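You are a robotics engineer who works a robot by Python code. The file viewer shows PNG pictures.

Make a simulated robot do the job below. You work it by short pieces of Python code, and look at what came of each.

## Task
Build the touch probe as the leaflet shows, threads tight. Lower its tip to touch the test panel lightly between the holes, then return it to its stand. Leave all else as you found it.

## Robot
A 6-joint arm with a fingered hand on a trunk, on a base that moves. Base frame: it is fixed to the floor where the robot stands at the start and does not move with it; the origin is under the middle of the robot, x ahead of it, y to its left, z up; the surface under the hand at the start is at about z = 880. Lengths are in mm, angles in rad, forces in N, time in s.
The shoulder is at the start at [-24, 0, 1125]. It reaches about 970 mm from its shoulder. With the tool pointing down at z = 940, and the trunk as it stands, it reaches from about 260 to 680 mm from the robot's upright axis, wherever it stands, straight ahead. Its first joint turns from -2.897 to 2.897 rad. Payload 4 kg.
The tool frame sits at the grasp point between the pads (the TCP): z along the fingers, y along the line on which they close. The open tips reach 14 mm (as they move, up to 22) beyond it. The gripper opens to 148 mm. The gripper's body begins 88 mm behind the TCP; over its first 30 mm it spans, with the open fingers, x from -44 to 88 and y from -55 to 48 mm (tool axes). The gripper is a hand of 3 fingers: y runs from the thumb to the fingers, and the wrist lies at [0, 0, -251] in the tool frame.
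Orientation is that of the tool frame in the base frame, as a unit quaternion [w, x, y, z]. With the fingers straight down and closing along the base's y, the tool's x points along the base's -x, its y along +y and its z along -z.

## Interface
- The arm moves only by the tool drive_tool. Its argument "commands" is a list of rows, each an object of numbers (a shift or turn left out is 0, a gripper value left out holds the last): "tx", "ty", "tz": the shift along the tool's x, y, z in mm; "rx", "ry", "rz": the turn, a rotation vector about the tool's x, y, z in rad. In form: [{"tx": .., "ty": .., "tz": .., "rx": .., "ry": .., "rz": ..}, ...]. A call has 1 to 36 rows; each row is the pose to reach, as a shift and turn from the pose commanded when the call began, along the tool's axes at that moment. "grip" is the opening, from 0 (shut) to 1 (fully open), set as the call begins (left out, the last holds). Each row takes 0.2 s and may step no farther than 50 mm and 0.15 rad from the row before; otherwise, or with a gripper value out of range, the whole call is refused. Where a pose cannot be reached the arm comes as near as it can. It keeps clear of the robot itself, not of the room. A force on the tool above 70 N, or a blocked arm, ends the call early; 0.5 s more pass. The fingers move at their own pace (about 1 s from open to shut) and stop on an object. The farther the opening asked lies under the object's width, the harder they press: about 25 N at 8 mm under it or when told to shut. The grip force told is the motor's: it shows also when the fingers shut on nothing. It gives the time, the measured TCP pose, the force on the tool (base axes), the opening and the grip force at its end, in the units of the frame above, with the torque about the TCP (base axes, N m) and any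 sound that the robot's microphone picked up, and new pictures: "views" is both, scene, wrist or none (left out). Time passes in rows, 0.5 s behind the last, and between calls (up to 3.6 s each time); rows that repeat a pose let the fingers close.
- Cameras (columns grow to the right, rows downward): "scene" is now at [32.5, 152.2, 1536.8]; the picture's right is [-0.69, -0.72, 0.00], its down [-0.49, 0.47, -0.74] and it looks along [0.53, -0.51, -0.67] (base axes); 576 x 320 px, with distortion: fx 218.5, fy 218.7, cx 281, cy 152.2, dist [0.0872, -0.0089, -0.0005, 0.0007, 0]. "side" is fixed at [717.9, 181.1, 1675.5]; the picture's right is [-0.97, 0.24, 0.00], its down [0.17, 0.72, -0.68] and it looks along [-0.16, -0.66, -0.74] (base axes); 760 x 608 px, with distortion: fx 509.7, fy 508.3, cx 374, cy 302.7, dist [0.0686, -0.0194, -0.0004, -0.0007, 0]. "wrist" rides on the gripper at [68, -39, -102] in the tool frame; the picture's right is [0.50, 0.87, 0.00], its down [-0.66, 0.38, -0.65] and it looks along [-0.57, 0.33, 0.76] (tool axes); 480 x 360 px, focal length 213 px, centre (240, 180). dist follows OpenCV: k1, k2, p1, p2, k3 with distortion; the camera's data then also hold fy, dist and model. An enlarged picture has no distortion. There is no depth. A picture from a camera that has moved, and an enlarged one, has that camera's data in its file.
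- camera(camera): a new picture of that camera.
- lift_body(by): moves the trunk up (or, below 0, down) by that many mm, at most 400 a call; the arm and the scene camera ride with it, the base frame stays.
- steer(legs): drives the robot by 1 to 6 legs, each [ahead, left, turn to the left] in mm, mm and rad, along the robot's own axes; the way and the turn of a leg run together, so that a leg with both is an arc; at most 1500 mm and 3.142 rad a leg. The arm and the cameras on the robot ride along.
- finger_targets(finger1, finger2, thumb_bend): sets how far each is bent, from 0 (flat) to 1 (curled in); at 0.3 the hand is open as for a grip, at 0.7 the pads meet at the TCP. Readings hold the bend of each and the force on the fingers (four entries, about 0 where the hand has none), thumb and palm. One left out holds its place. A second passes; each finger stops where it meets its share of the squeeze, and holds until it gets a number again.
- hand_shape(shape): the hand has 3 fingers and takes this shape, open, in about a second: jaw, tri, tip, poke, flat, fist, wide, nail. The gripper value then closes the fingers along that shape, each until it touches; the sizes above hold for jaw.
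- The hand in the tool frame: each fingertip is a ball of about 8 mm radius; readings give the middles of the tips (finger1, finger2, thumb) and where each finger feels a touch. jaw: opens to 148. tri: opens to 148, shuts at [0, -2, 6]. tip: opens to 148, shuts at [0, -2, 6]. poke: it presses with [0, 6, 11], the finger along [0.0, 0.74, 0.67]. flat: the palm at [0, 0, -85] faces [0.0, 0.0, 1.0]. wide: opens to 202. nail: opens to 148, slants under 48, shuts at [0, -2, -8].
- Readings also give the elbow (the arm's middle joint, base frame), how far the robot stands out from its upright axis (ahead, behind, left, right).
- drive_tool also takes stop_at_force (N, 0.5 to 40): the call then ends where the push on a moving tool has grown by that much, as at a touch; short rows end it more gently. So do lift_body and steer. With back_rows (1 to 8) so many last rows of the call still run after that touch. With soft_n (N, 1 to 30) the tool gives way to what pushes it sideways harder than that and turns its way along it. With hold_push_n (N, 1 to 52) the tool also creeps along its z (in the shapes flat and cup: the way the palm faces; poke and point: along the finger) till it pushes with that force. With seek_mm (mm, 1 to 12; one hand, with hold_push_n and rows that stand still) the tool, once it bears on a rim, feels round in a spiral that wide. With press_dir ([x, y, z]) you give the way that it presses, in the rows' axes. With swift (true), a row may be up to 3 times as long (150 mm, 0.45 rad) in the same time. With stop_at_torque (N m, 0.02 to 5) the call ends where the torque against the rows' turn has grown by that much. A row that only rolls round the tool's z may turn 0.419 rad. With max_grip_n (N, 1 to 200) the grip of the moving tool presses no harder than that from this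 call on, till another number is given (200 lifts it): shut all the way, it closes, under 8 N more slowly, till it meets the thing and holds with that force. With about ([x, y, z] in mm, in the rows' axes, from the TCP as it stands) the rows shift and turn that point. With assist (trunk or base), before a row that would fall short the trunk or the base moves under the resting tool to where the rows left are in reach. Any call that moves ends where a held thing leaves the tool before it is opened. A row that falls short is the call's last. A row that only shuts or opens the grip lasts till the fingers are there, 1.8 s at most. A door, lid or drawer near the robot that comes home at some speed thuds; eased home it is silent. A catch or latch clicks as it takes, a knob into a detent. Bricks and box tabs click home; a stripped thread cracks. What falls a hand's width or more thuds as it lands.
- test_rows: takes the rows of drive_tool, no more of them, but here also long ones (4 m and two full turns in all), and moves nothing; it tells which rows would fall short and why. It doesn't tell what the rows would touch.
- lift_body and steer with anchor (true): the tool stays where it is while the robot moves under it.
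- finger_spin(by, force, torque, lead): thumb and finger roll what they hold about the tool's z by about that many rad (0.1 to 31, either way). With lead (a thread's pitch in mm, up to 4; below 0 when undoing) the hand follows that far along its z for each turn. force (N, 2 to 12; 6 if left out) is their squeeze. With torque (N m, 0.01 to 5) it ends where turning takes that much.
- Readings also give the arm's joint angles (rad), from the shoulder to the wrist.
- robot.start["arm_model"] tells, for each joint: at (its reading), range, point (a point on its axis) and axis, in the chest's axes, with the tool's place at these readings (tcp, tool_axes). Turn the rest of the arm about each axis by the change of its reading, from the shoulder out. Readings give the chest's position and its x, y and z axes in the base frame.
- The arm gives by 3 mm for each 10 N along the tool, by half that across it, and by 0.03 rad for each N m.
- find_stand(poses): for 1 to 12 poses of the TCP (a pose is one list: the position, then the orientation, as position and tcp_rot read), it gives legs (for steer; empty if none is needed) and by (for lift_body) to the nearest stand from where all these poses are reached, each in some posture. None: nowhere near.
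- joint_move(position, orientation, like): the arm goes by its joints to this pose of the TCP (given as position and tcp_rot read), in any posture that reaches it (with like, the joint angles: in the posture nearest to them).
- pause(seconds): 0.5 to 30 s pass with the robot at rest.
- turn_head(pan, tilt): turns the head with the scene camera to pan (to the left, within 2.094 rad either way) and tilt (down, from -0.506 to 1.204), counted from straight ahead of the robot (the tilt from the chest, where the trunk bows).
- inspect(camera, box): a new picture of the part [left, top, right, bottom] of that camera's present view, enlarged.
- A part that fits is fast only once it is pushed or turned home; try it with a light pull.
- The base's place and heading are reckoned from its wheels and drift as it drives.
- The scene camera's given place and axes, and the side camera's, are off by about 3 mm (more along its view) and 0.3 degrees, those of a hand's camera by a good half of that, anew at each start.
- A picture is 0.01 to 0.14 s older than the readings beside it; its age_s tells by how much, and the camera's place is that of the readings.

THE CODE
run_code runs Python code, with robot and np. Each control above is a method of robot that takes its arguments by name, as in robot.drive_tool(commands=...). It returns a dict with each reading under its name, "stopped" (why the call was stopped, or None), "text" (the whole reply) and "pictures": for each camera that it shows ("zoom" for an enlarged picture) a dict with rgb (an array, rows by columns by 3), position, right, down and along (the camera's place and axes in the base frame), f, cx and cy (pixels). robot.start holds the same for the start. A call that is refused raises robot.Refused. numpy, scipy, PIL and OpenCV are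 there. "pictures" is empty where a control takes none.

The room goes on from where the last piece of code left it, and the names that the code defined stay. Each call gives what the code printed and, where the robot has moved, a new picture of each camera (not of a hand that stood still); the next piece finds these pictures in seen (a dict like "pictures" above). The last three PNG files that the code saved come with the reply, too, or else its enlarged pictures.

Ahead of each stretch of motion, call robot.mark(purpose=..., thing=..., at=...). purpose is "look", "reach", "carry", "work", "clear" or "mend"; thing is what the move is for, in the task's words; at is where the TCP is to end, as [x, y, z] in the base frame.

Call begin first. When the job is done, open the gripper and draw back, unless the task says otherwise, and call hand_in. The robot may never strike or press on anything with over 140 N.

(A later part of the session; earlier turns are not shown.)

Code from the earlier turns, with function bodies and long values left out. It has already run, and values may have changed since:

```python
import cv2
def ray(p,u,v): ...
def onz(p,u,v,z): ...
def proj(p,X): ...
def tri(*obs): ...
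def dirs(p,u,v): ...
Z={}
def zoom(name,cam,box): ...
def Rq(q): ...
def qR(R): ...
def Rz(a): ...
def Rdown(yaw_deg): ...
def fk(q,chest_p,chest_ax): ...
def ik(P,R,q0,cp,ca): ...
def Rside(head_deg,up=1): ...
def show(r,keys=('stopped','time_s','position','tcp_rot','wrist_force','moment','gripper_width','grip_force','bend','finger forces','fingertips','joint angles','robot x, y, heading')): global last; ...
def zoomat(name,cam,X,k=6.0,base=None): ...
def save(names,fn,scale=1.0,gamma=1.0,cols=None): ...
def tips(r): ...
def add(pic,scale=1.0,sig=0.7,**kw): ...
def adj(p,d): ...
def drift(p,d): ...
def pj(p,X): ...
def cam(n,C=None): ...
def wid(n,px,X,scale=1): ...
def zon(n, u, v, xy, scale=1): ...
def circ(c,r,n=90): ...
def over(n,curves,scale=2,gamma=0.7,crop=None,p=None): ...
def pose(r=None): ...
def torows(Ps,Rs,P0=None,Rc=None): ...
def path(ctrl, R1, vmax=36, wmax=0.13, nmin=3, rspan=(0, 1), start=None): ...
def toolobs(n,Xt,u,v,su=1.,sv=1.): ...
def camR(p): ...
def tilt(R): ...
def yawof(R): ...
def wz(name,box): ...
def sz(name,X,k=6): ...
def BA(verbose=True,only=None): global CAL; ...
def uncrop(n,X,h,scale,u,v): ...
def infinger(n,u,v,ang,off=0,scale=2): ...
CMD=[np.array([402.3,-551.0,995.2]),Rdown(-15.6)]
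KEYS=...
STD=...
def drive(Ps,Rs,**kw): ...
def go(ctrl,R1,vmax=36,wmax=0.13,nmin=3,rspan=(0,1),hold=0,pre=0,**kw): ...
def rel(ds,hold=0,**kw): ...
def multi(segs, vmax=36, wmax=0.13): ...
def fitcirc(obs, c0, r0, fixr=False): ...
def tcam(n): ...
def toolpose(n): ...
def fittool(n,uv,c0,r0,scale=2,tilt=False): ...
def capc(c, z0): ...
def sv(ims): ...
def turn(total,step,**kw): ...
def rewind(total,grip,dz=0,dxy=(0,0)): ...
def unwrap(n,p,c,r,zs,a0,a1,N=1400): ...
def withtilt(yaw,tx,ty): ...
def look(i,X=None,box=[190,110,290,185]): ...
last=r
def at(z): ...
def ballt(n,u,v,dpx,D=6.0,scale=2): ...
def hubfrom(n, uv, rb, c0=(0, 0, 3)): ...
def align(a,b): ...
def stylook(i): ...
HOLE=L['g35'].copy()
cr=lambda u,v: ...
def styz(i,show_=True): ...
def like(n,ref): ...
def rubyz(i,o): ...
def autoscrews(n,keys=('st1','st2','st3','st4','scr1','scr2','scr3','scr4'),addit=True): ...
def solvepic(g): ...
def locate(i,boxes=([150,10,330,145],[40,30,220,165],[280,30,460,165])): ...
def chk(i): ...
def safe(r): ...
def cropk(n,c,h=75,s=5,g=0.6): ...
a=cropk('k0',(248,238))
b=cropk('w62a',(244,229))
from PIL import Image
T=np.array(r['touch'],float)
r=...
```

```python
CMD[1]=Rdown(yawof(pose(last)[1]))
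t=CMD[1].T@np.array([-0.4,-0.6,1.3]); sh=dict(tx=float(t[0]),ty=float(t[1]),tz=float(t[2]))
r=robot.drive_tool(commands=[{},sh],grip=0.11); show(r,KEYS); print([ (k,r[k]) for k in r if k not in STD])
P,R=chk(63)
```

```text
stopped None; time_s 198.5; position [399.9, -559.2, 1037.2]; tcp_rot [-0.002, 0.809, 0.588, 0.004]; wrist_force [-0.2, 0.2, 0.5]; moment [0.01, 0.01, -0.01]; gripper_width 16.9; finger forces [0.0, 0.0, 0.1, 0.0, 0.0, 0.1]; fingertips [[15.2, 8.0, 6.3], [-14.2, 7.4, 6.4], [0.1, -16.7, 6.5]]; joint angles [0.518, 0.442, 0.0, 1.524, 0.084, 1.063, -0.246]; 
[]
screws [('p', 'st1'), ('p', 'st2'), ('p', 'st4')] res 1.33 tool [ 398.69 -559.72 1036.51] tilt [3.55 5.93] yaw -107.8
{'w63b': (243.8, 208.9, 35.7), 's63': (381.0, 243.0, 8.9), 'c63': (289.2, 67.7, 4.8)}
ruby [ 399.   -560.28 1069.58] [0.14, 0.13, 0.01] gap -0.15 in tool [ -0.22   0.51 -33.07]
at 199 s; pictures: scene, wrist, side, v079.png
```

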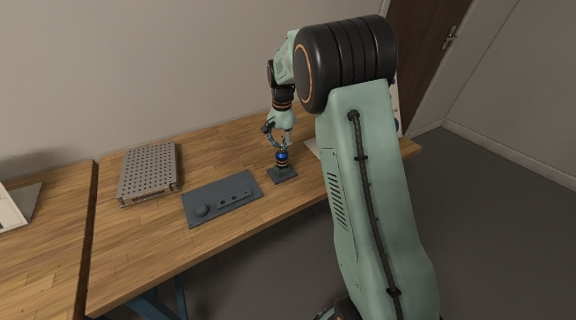

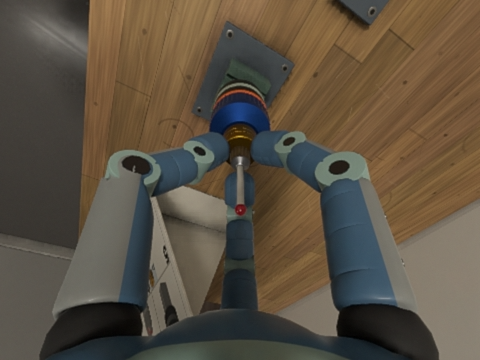

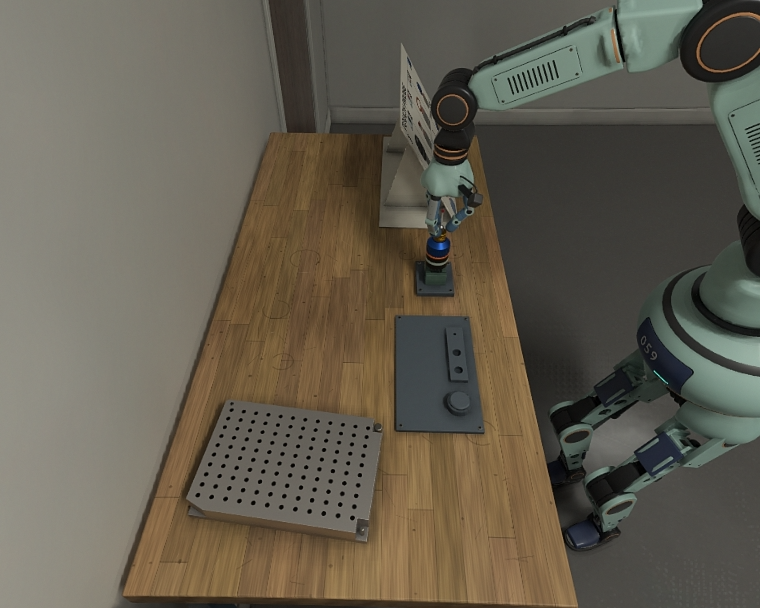

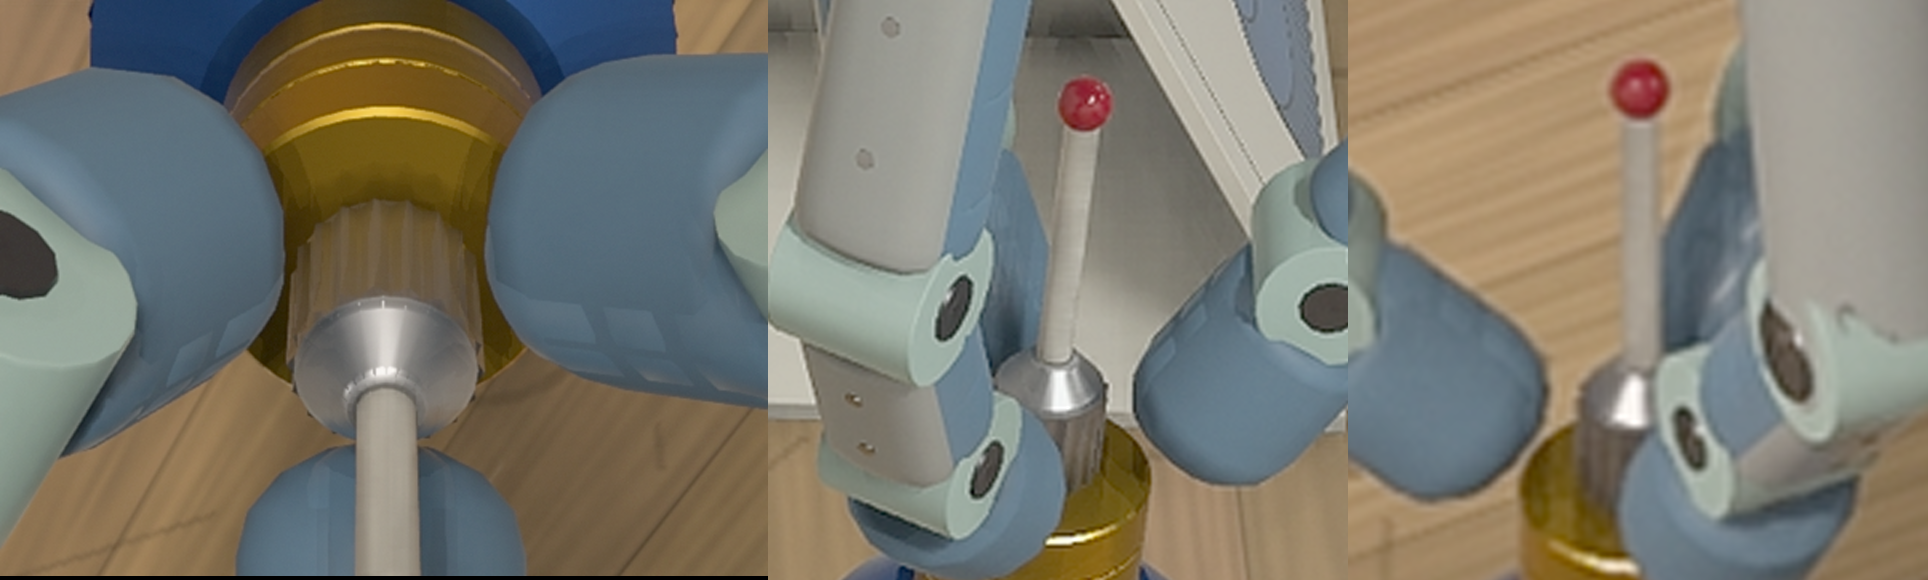

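```python
r=robot.finger_targets(finger1=0.704,finger2=0.704,thumb_bend=0.704); show(r,KEYS); print(r.get('touch'),safe(r)); print([ (k,r[k]) for k in r if k not in STD])
wz('k1',[200,125,280,185])
T=np.array(r['touch'],float)
if T[:,2].max()<10 and np.abs(r['mean force']).max()<4.5:
    r=turn(0.6,0.06,stop_at_torque=0.12); print(r.get('touch'),safe(r))
wz('k2',[200,125,280,185])
sv([cropk('k1',(244,229)),cropk('k2',(244,229))])
sv([over('k1',[],1.6,0.6),over('k2',[],1.6,0.6)])
```

```text
stopped None; time_s 199.8; position [399.4, -559.6, 1038.0]; tcp_rot [-0.002, 0.809, 0.588, 0.004]; wrist_force [0.8, -0.4, 3.1]; mean force [-0.46, -0.17, 1.73]; moment [-0.04, -0.01, 0.05]; gripper_width 3.1; finger forces [8.4, 6.5, 0.0, 0.0, 9.1, 0.0]; fingertips [[10.0, 7.1, 8.8], [-11.6, 7.3, 9.1], [0.5, -8.7, 6.7]]; joint angles [0.518, 0.44, 0.0, 1.524, 0.084, 1.063, -0.246]; 
[[4.6, 3.7, 7.8], [-7.4, 4.7, 8.8], [0.5, -3.5, 7.7]] False
[]
stopped None; time_s 202.0; position [398.9, -559.6, 1037.7]; tcp_rot [0.0, 0.946, 0.324, 0.003]; wrist_force [-0.9, 1.1, 2.2]; moment [-0.06, 0.03, 0.04]; gripper_width 1.5; finger forces [8.4, 9.0, 0.0, 0.0, 6.1, 0.1]; fingertips [[10.0, 5.2, 6.8], [-11.8, 9.1, 9.8], [0.5, -8.7, 6.7]]; joint angles [0.518, 0.438, 0.0, 1.527, 0.079, 1.059, 0.358]; 
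  turned 0.604 dz -0.3
[[4.5, 5.3, 7.2], [-8.6, 5.6, 11.2], [0.0, -1.7, 6.4]] False
at 202 s; pictures: scene, wrist, side, v080.png, v081.png
```

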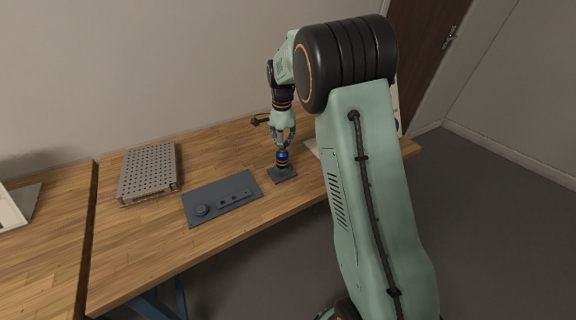

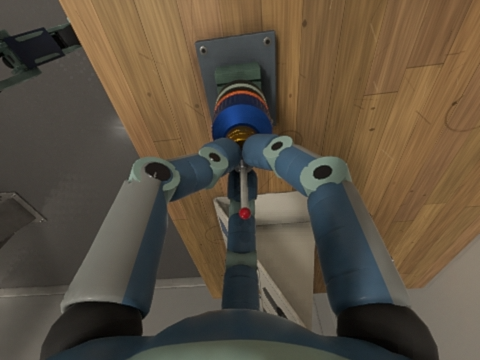

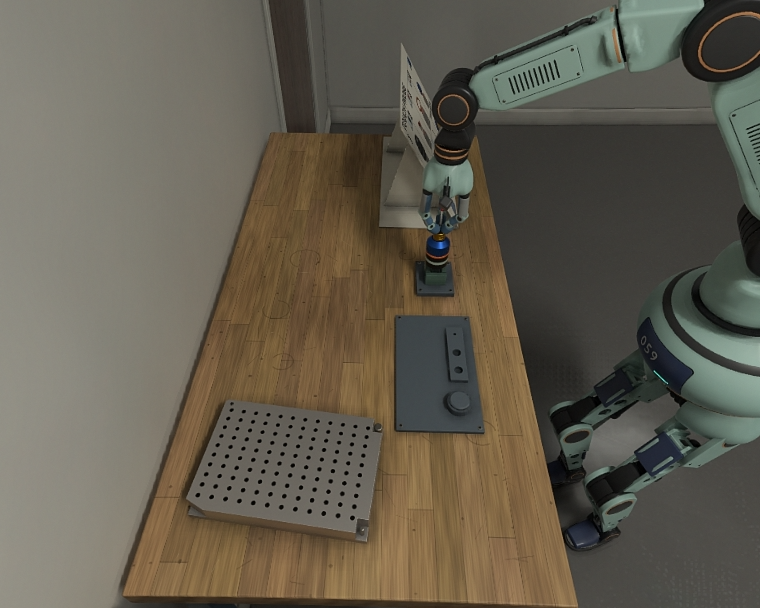

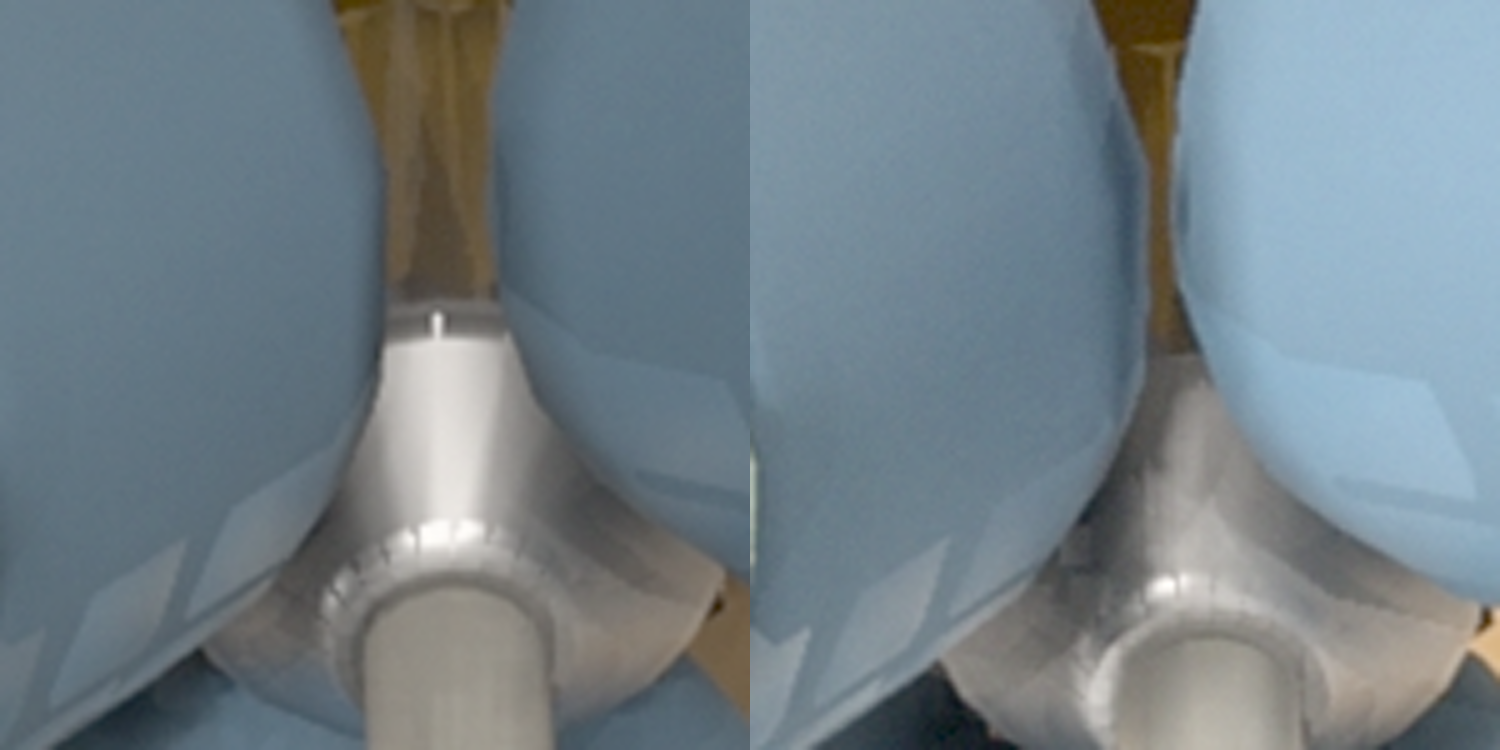

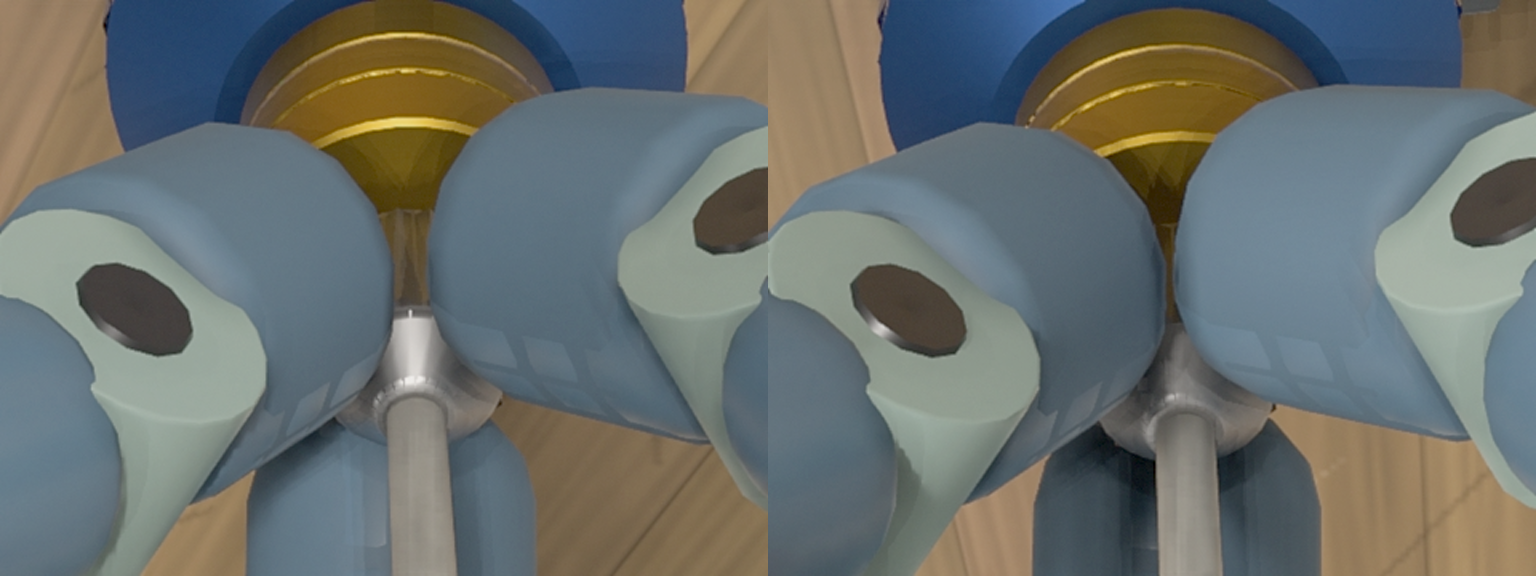

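```python
from scipy.ndimage import map_coordinates
def unwrap(n,i,c=None,span=95):
    p=cam(n)
    q=styo[i]
    # axis from the ruby's direction: stylus assumed upright, ruby at 1069.6
    Xr=onz(cam('w%db'%i),q[0],q[1],1069.6); c=Xr[:2] if c is None else c
    a0=np.degrees(np.arctan2(*(p['position'][:2]-c)[::-1]))
    A=np.radians(np.round(a0)+np.arange(-span,span,0.2))
    prof=[(6.0,z) for z in np.arange(1018,1031.2,0.1)]+[(r,1031.2+(6-r)*0.9) for r in np.arange(6,2,-0.03)]
    X=np.array([[c[0]+r*np.cos(A),c[1]+r*np.sin(A),np.full(len(A),z)] for r,z in prof]).transpose(0,2,1)
    uv=pj(p,X)-0.5
    im=np.stack([map_coordinates(Z[n]['rgb'][...,k].astype(float),[uv[...,1],uv[...,0]],order=3) for k in range(3)],-1)[::-1]
    out=np.clip(255*(np.clip(im,0,255)/200)**0.7,0,255).astype(np.uint8).copy()
    for d in range(-400,400,15):
        x=int((d-np.degrees(A[0]))/0.2)
        if 0<=x<out.shape[1]: cv2.line(out,(x,0),(x,14),(0,255,0),1); cv2.putText(out,str(d%360),(x+2,12),0,0.4,(0,255,0),1)
    return out,np.degrees(A),im
styo={57:(242.9,219.7),61:(232.7,212.9),63:(243.8,208.9)}
U={i:unwrap('w%da'%i,i) for i in styo}
sv([cv2.resize(np.vstack([U[i][0] for i in styo]),None,fx=1.6,fy=1.4)])
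```

```text
at 202 s; pictures: v082.png
```

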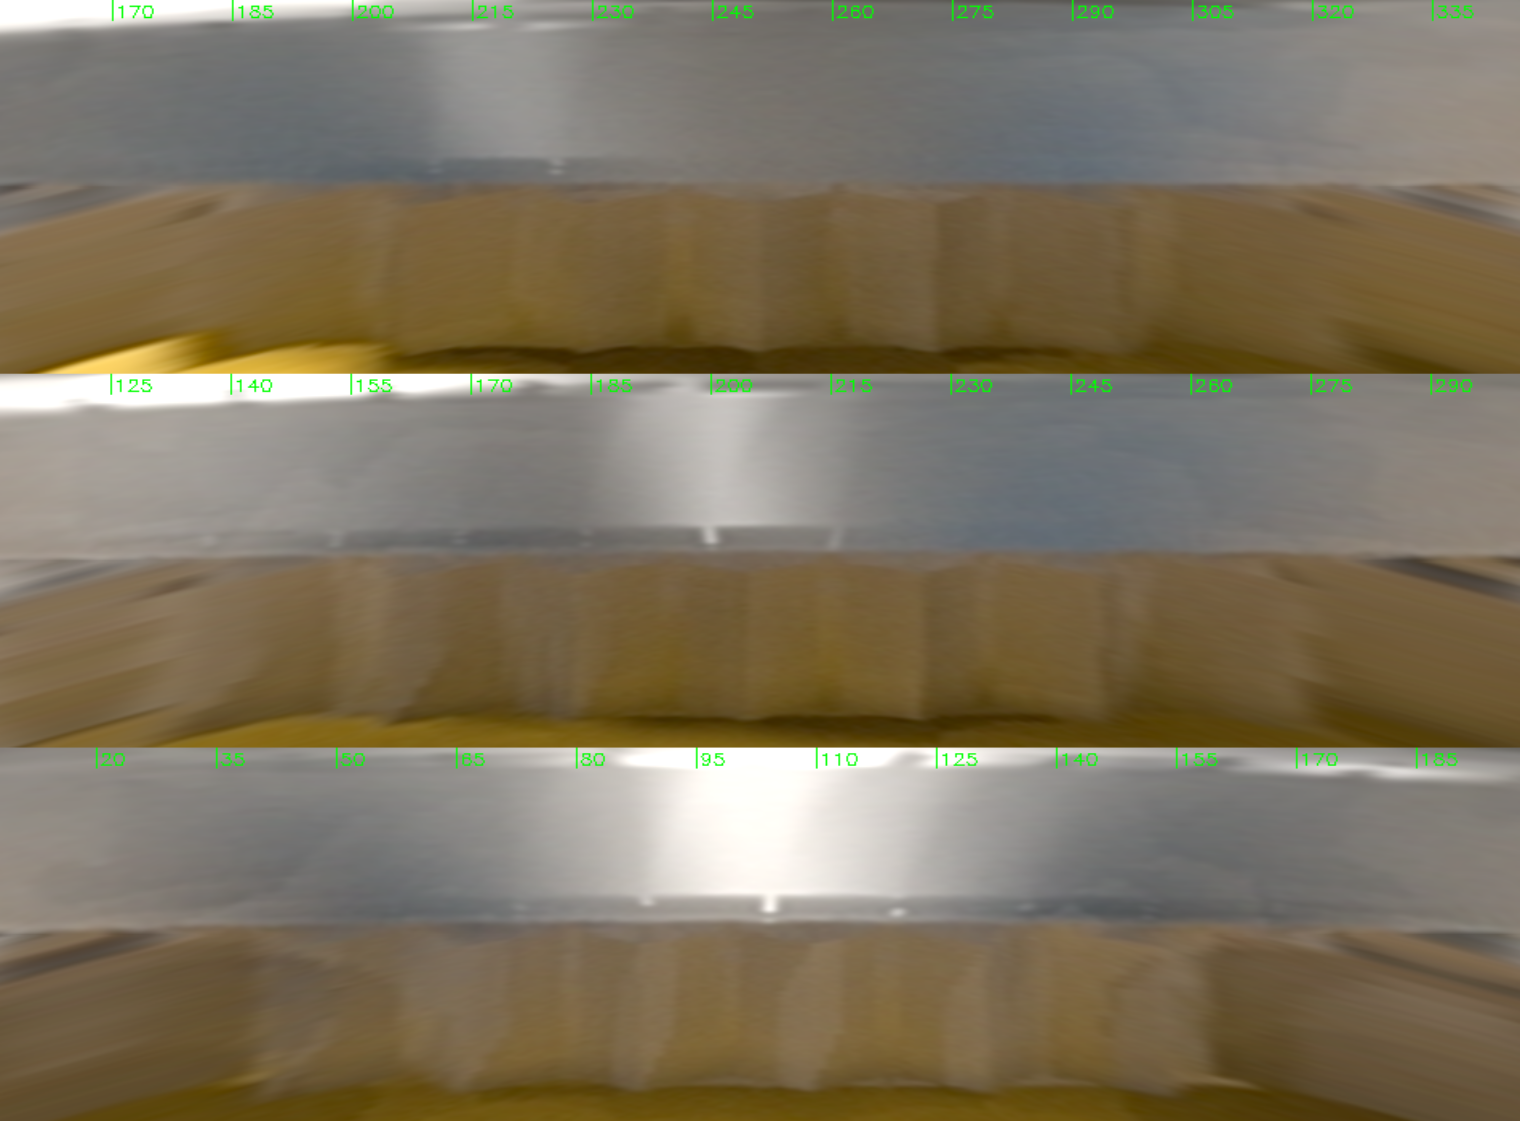

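```python
r=robot.drive_tool(commands=[{}],grip=0.11); show(r,KEYS); print([ (k,r[k]) for k in r if k not in STD])
P,R=locate(64,boxes=([150,10,330,145],[160,130,320,250])); o=styz(64); styo[64]=o['w64b'][:2]
U[64]=unwrap('w64a',64)
sv([cv2.resize(np.vstack([U[i][0] for i in (63,64)]),None,fx=1.6,fy=1.4)])
```

```text
stopped None; time_s 202.7; position [399.6, -559.2, 1036.7]; tcp_rot [-0.001, 0.946, 0.323, 0.002]; wrist_force [-0.4, 0.2, -0.1]; mean force [-0.31, 0.96, 1.64]; moment [0.01, -0.05, -0.03]; gripper_width 5.0; finger forces [0.1, 0.0, 0.0, 0.0, 0.1, 0.0]; fingertips [[12.4, 6.7, 6.9], [-13.7, 9.0, 9.2], [0.3, -11.7, 7.7]]; joint angles [0.518, 0.44, 0.0, 1.527, 0.08, 1.058, 0.356]; 
[]
screws [('p', 'st1'), ('p', 'st2')] res 0.88 tool [ 398.51 -559.48 1037.09] tilt [ 5.27 -0.23] yaw -142.1
{'w64b': (247.9, 209.5, 36.4), 's64': (381.3, 243.0, 8.9)}
at 203 s; pictures: scene, wrist, side, v083.png, v084.png
```

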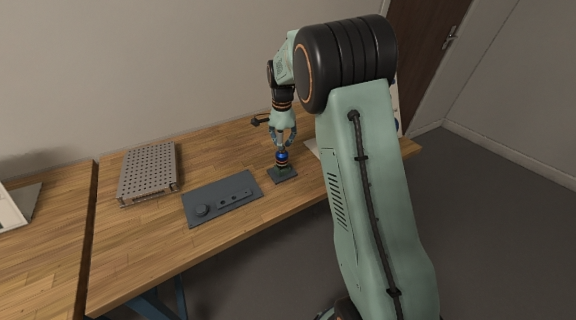

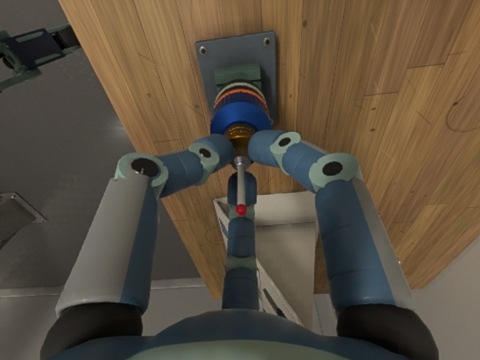

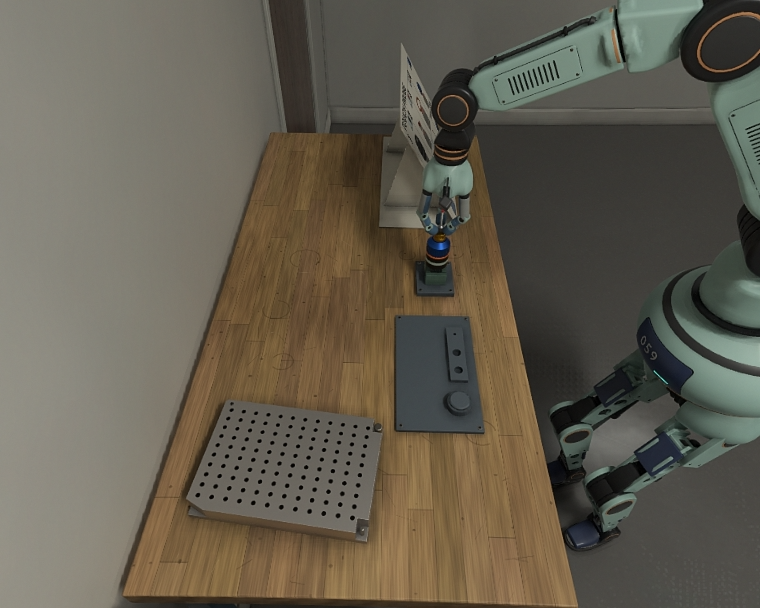

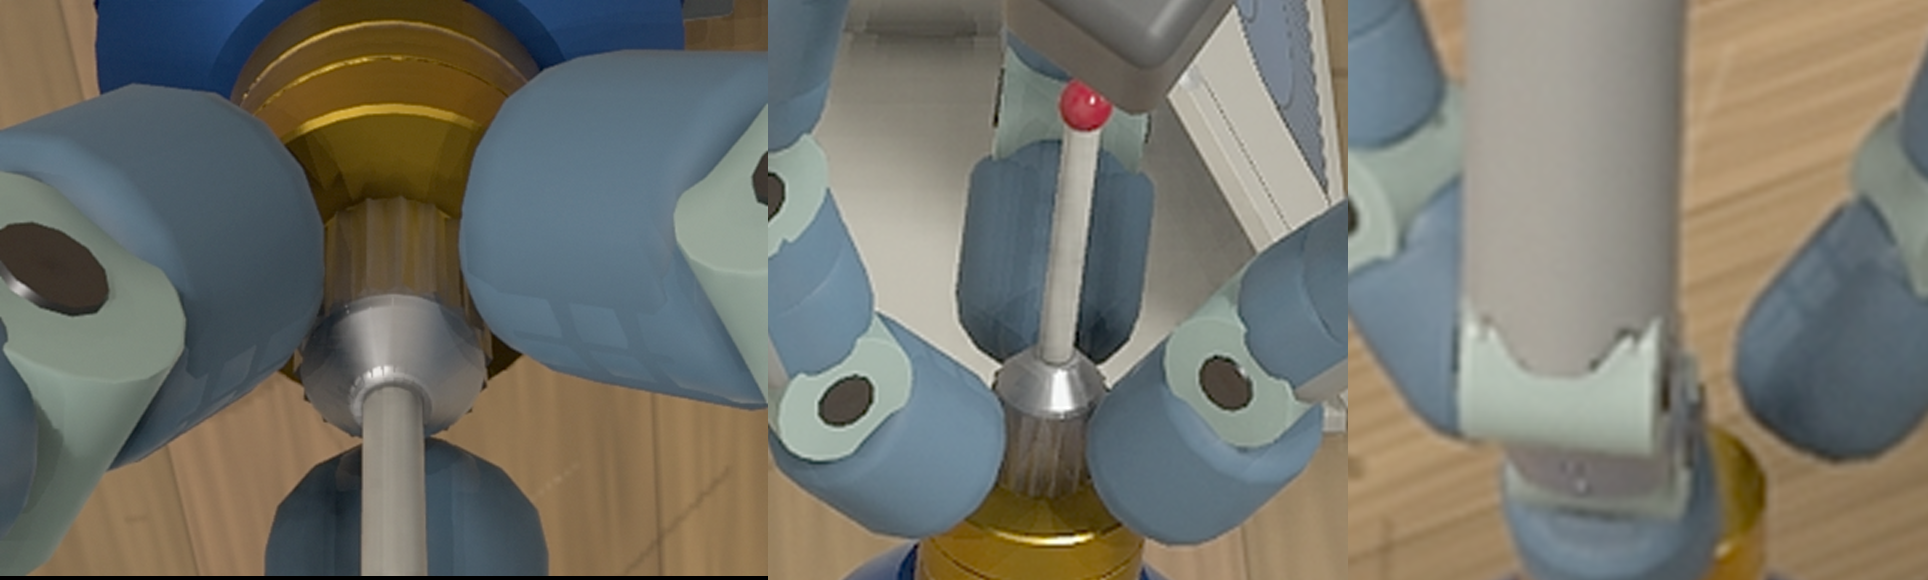

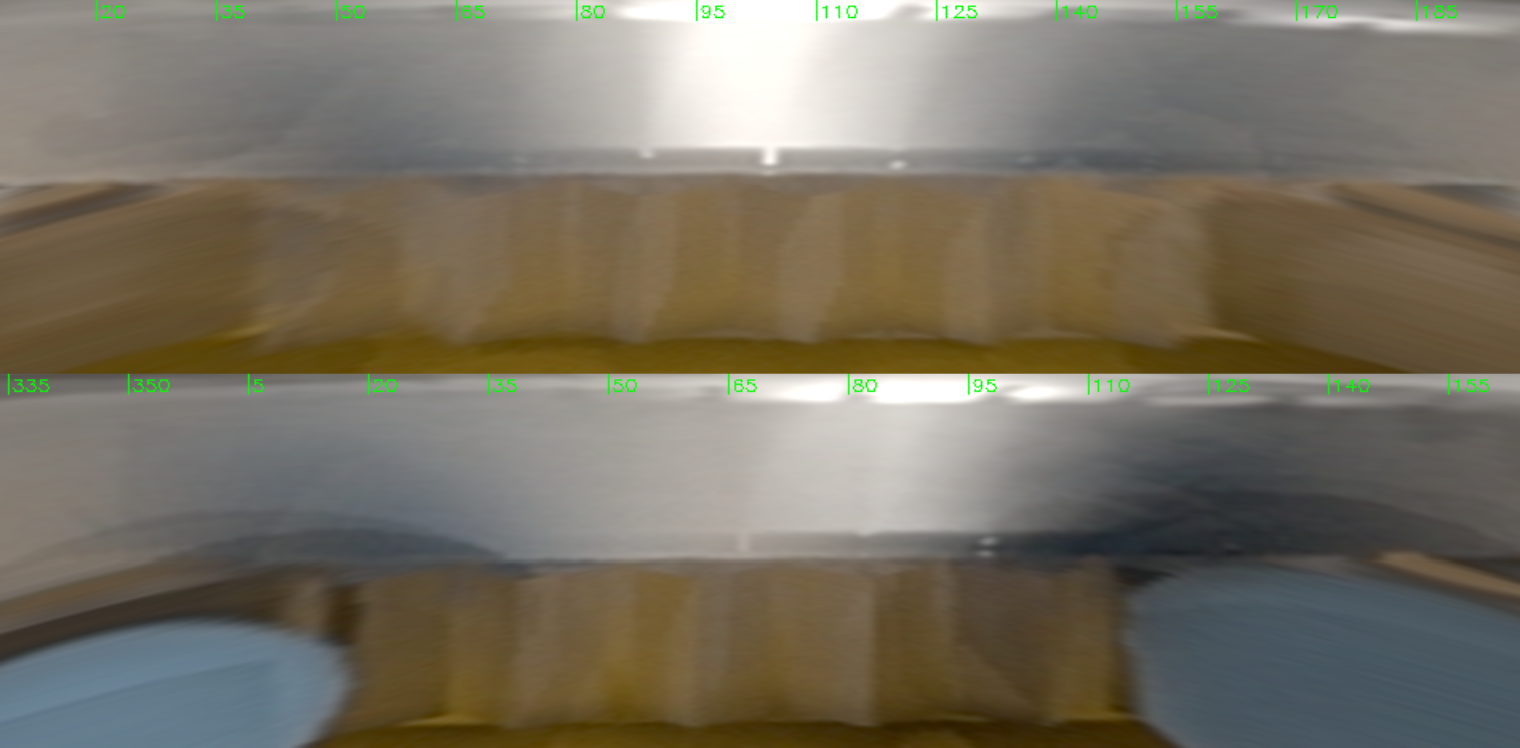

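```python
r=robot.drive_tool(commands=[dict(ty=0.6)],max_grip_n=32); show(r,KEYS)
r=robot.finger_targets(finger1=0.712,finger2=0.712,thumb_bend=0.712); show(r,KEYS); print(r.get('touch'),safe(r),r['bend']); print([ (k,r[k]) for k in r if k not in STD])
wz('k3',[200,125,280,185]); sz('k3s',HOLE+[0,0,25])
sv([over('k3',[],1.6,0.6),over('k3s',[],3,0.6,(HOLE+[0,0,25],290))])
```

```text
stopped None; time_s 203.4; position [399.8, -560.7, 1036.8]; tcp_rot [-0.001, 0.946, 0.324, 0.002]; wrist_force [-0.6, 0.2, -0.6]; moment [-0.02, 0.01, 0.03]; gripper_width 16.9; finger forces [0.1, 0.0, 0.0, 0.0, 0.0, 0.0]; fingertips [[14.2, 8.0, 6.5], [-15.2, 9.1, 6.5], [0.4, -15.8, 5.9]]; joint angles [0.518, 0.442, 0.0, 1.524, 0.08, 1.059, 0.354]; 
stopped None; time_s 204.7; position [400.0, -561.6, 1037.7]; tcp_rot [0.0, 0.946, 0.324, 0.002]; wrist_force [-0.3, 0.1, 3.2]; mean force [-0.13, 0.42, 2.43]; moment [-0.03, -0.05, 0.0]; gripper_width 3.5; finger forces [10.3, 11.9, 0.1, 0.1, 15.8, 0.0]; fingertips [[9.4, 8.8, 7.9], [-9.4, 8.5, 8.7], [-0.2, -6.8, 5.8]]; joint angles [0.518, 0.44, 0.0, 1.524, 0.08, 1.059, 0.354]; 
[[5.5, 6.3, 7.9], [-4.9, 6.0, 8.1], [-0.3, -2.0, 6.0]] False [0.66, 0.67, 0.7]
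[]
at 205 s; pictures: scene, wrist, side, v085.png
```

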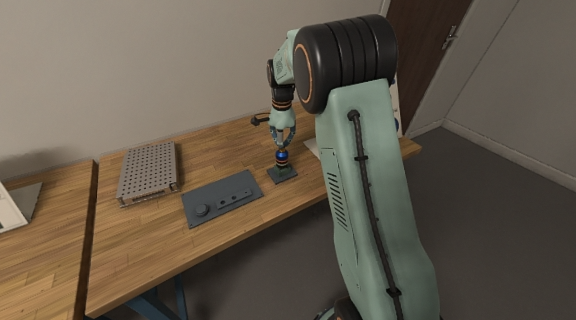

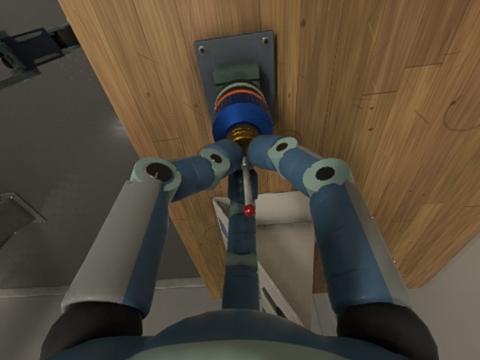

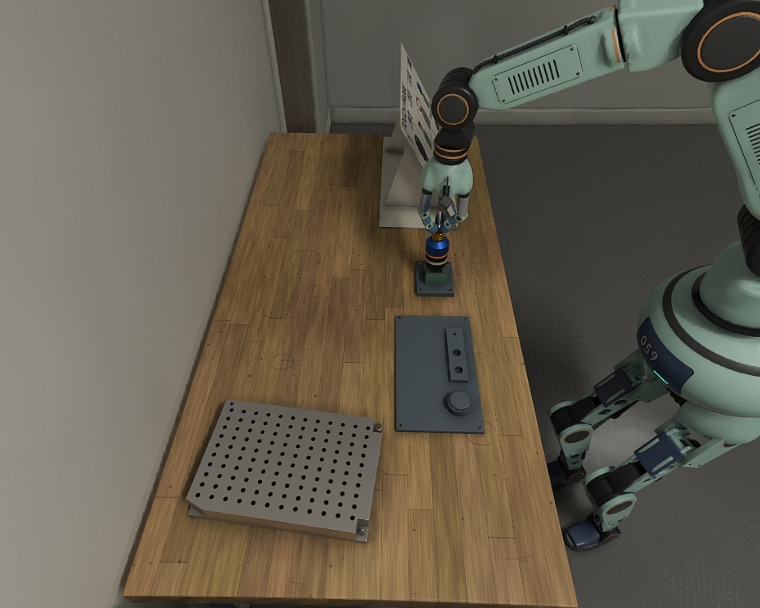

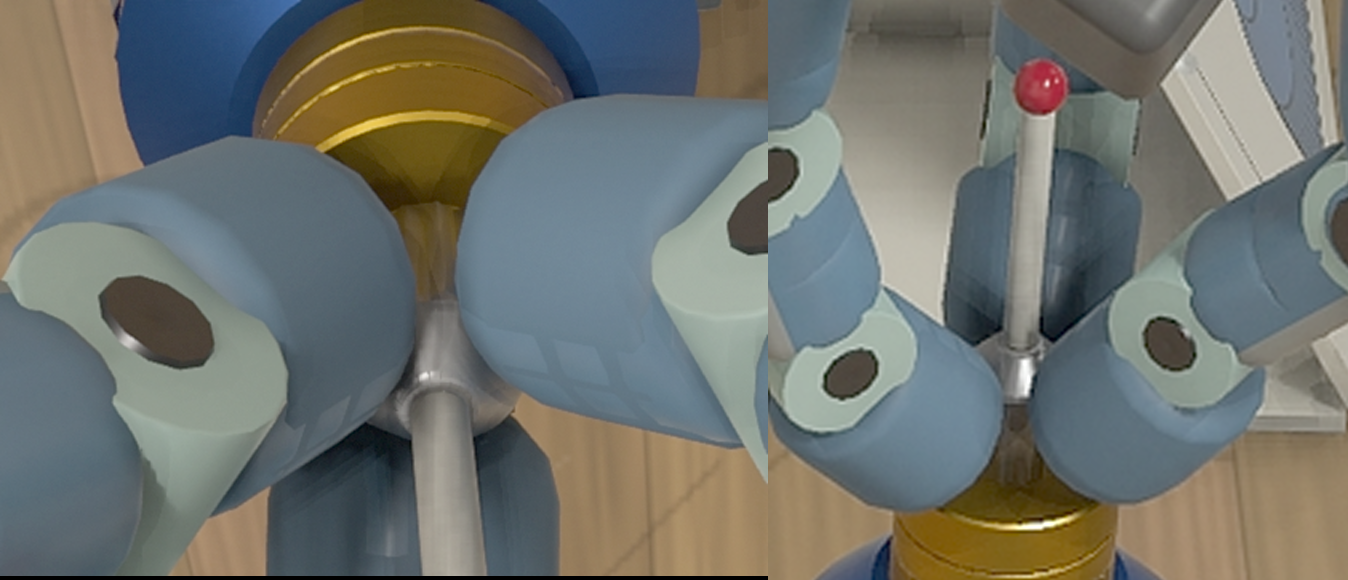

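```python
rows=[dict(ty=-2.0,rz=0.02),dict(ty=-4.0,rz=0.05)]+[dict(ty=-4.0,rz=float(a)) for a in np.arange(0.10,0.46,0.05)]
j0=last['joint angles'][6]
r=robot.drive_tool(commands=rows,about=[0,3.7,0],stop_at_torque=0.15); show(r,KEYS); print(r.get('touch'),r['bend']); print([ (k,r[k]) for k in r if k not in STD]); print('turned',r['joint angles'][6]-j0)
wz('k4',[200,125,280,185]); sz('k4s',HOLE+[0,0,25])
sv([over('k4',[],1.6,0.6),over('k4s',[],3,0.6,(HOLE+[0,0,25],290))])
```

```text
stopped stopped in row 6: the held thing left the tool; the commanded pose is now the measured one; time_s 206.2; position [397.7, -556.6, 1036.8]; tcp_rot [-0.003, 0.97, 0.244, 0.001]; wrist_force [1.3, 0.1, -0.3]; moment [-0.01, 0.01, -0.01]; gripper_width 0.0; finger forces [0.0, 0.0, 0.1, 0.1, 0.0, 0.0]; fingertips [[9.3, 2.6, 7.3], [-7.9, -0.8, 4.4], [0.1, -2.0, 2.1]]; joint angles [0.517, 0.436, 0.0, 1.532, 0.084, 1.063, 0.522]; 
None [0.69, 0.71, 0.72]
[('stopped in row 6', 'the held thing left the tool; the commanded pose is now the measured one')]
turned 0.16800000000000004
at 206 s; pictures: scene, wrist, side, v086.png
```

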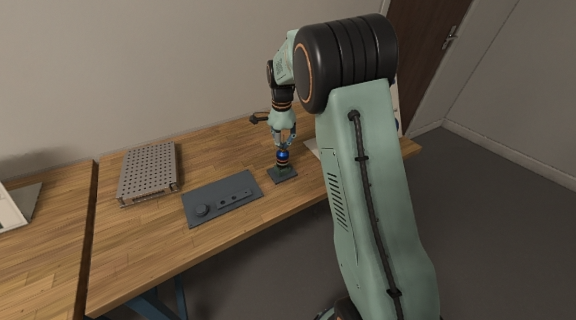

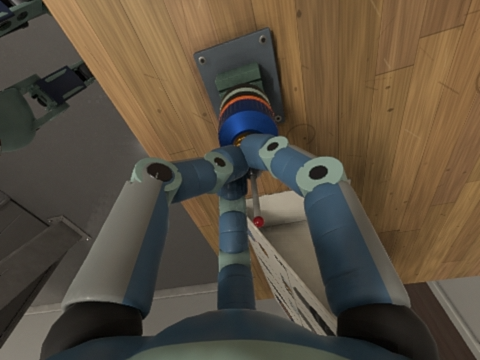

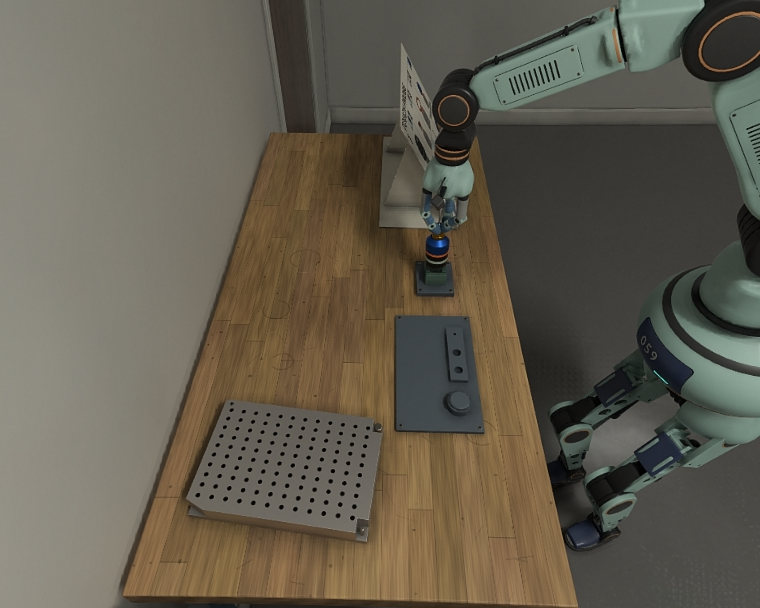

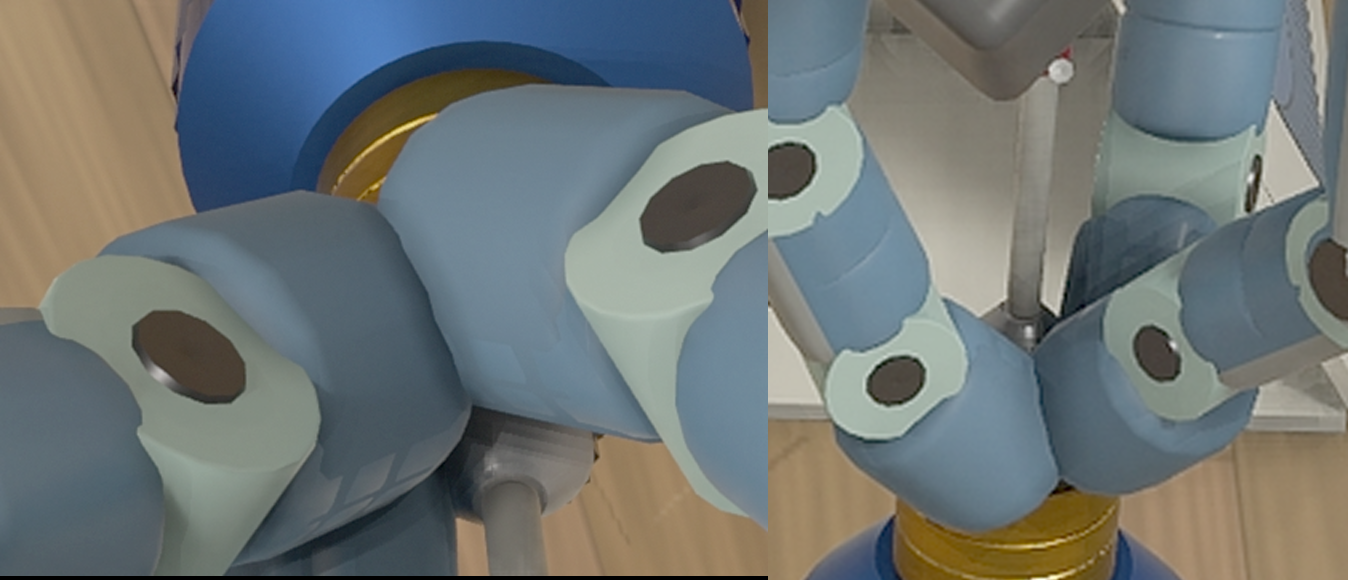

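```python
robot.mark(purpose='mend',thing='stylus',at=[399.8,-559.8,1037])
P0,R0=pose(last)
t=R0.T@(np.array([399.9,-559.6,1037.0])-P0); print(t)
r=robot.drive_tool(commands=[{},{},dict(tx=float(t[0]/2),ty=float(t[1]/2)),dict(tx=float(t[0]),ty=float(t[1]),tz=float(t[2]))],grip=0.17); show(r,KEYS); print([ (k,r[k]) for k in r if k not in STD])
P,R=locate(65,boxes=([150,10,330,145],[160,130,320,250],[20,150,200,285])); o=styz(65); styo[65]=o['w65b'][:2]
U[65]=unwrap('w65a',65)
sv([cv2.resize(np.vstack([U[i][0] for i in (64,65)]),None,fx=1.6,fy=1.4)])
```

```text
[ 0.52  3.68 -0.22]
stopped None; time_s 207.8; position [400.0, -560.0, 1036.8]; tcp_rot [-0.003, 0.97, 0.244, 0.001]; wrist_force [0.4, -0.3, 0.4]; moment [-0.01, -0.02, 0.0]; gripper_width 24.0; finger forces [0.0, 0.0, 0.0, 0.0, 0.0, 0.0]; fingertips [[17.9, 10.3, 5.8], [-17.8, 9.6, 6.7], [-0.7, -20.9, 5.7]]; joint angles [0.52, 0.445, 0.0, 1.518, 0.084, 1.07, 0.52]; 
[]
screws [('p', 'st1'), ('p', 'st2'), ('p', 'st3')] res 1.32 tool [ 399.5  -559.87 1037.12] tilt [0.61 6.23] yaw -151.7
{'w65b': (230.1, 200.9, 35.6), 's65': (382.6, 243.8, 8.8), 'c65': (289.1, 68.5, 4.8)}
at 208 s; pictures: scene, wrist, side, v087.png, v088.png
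```

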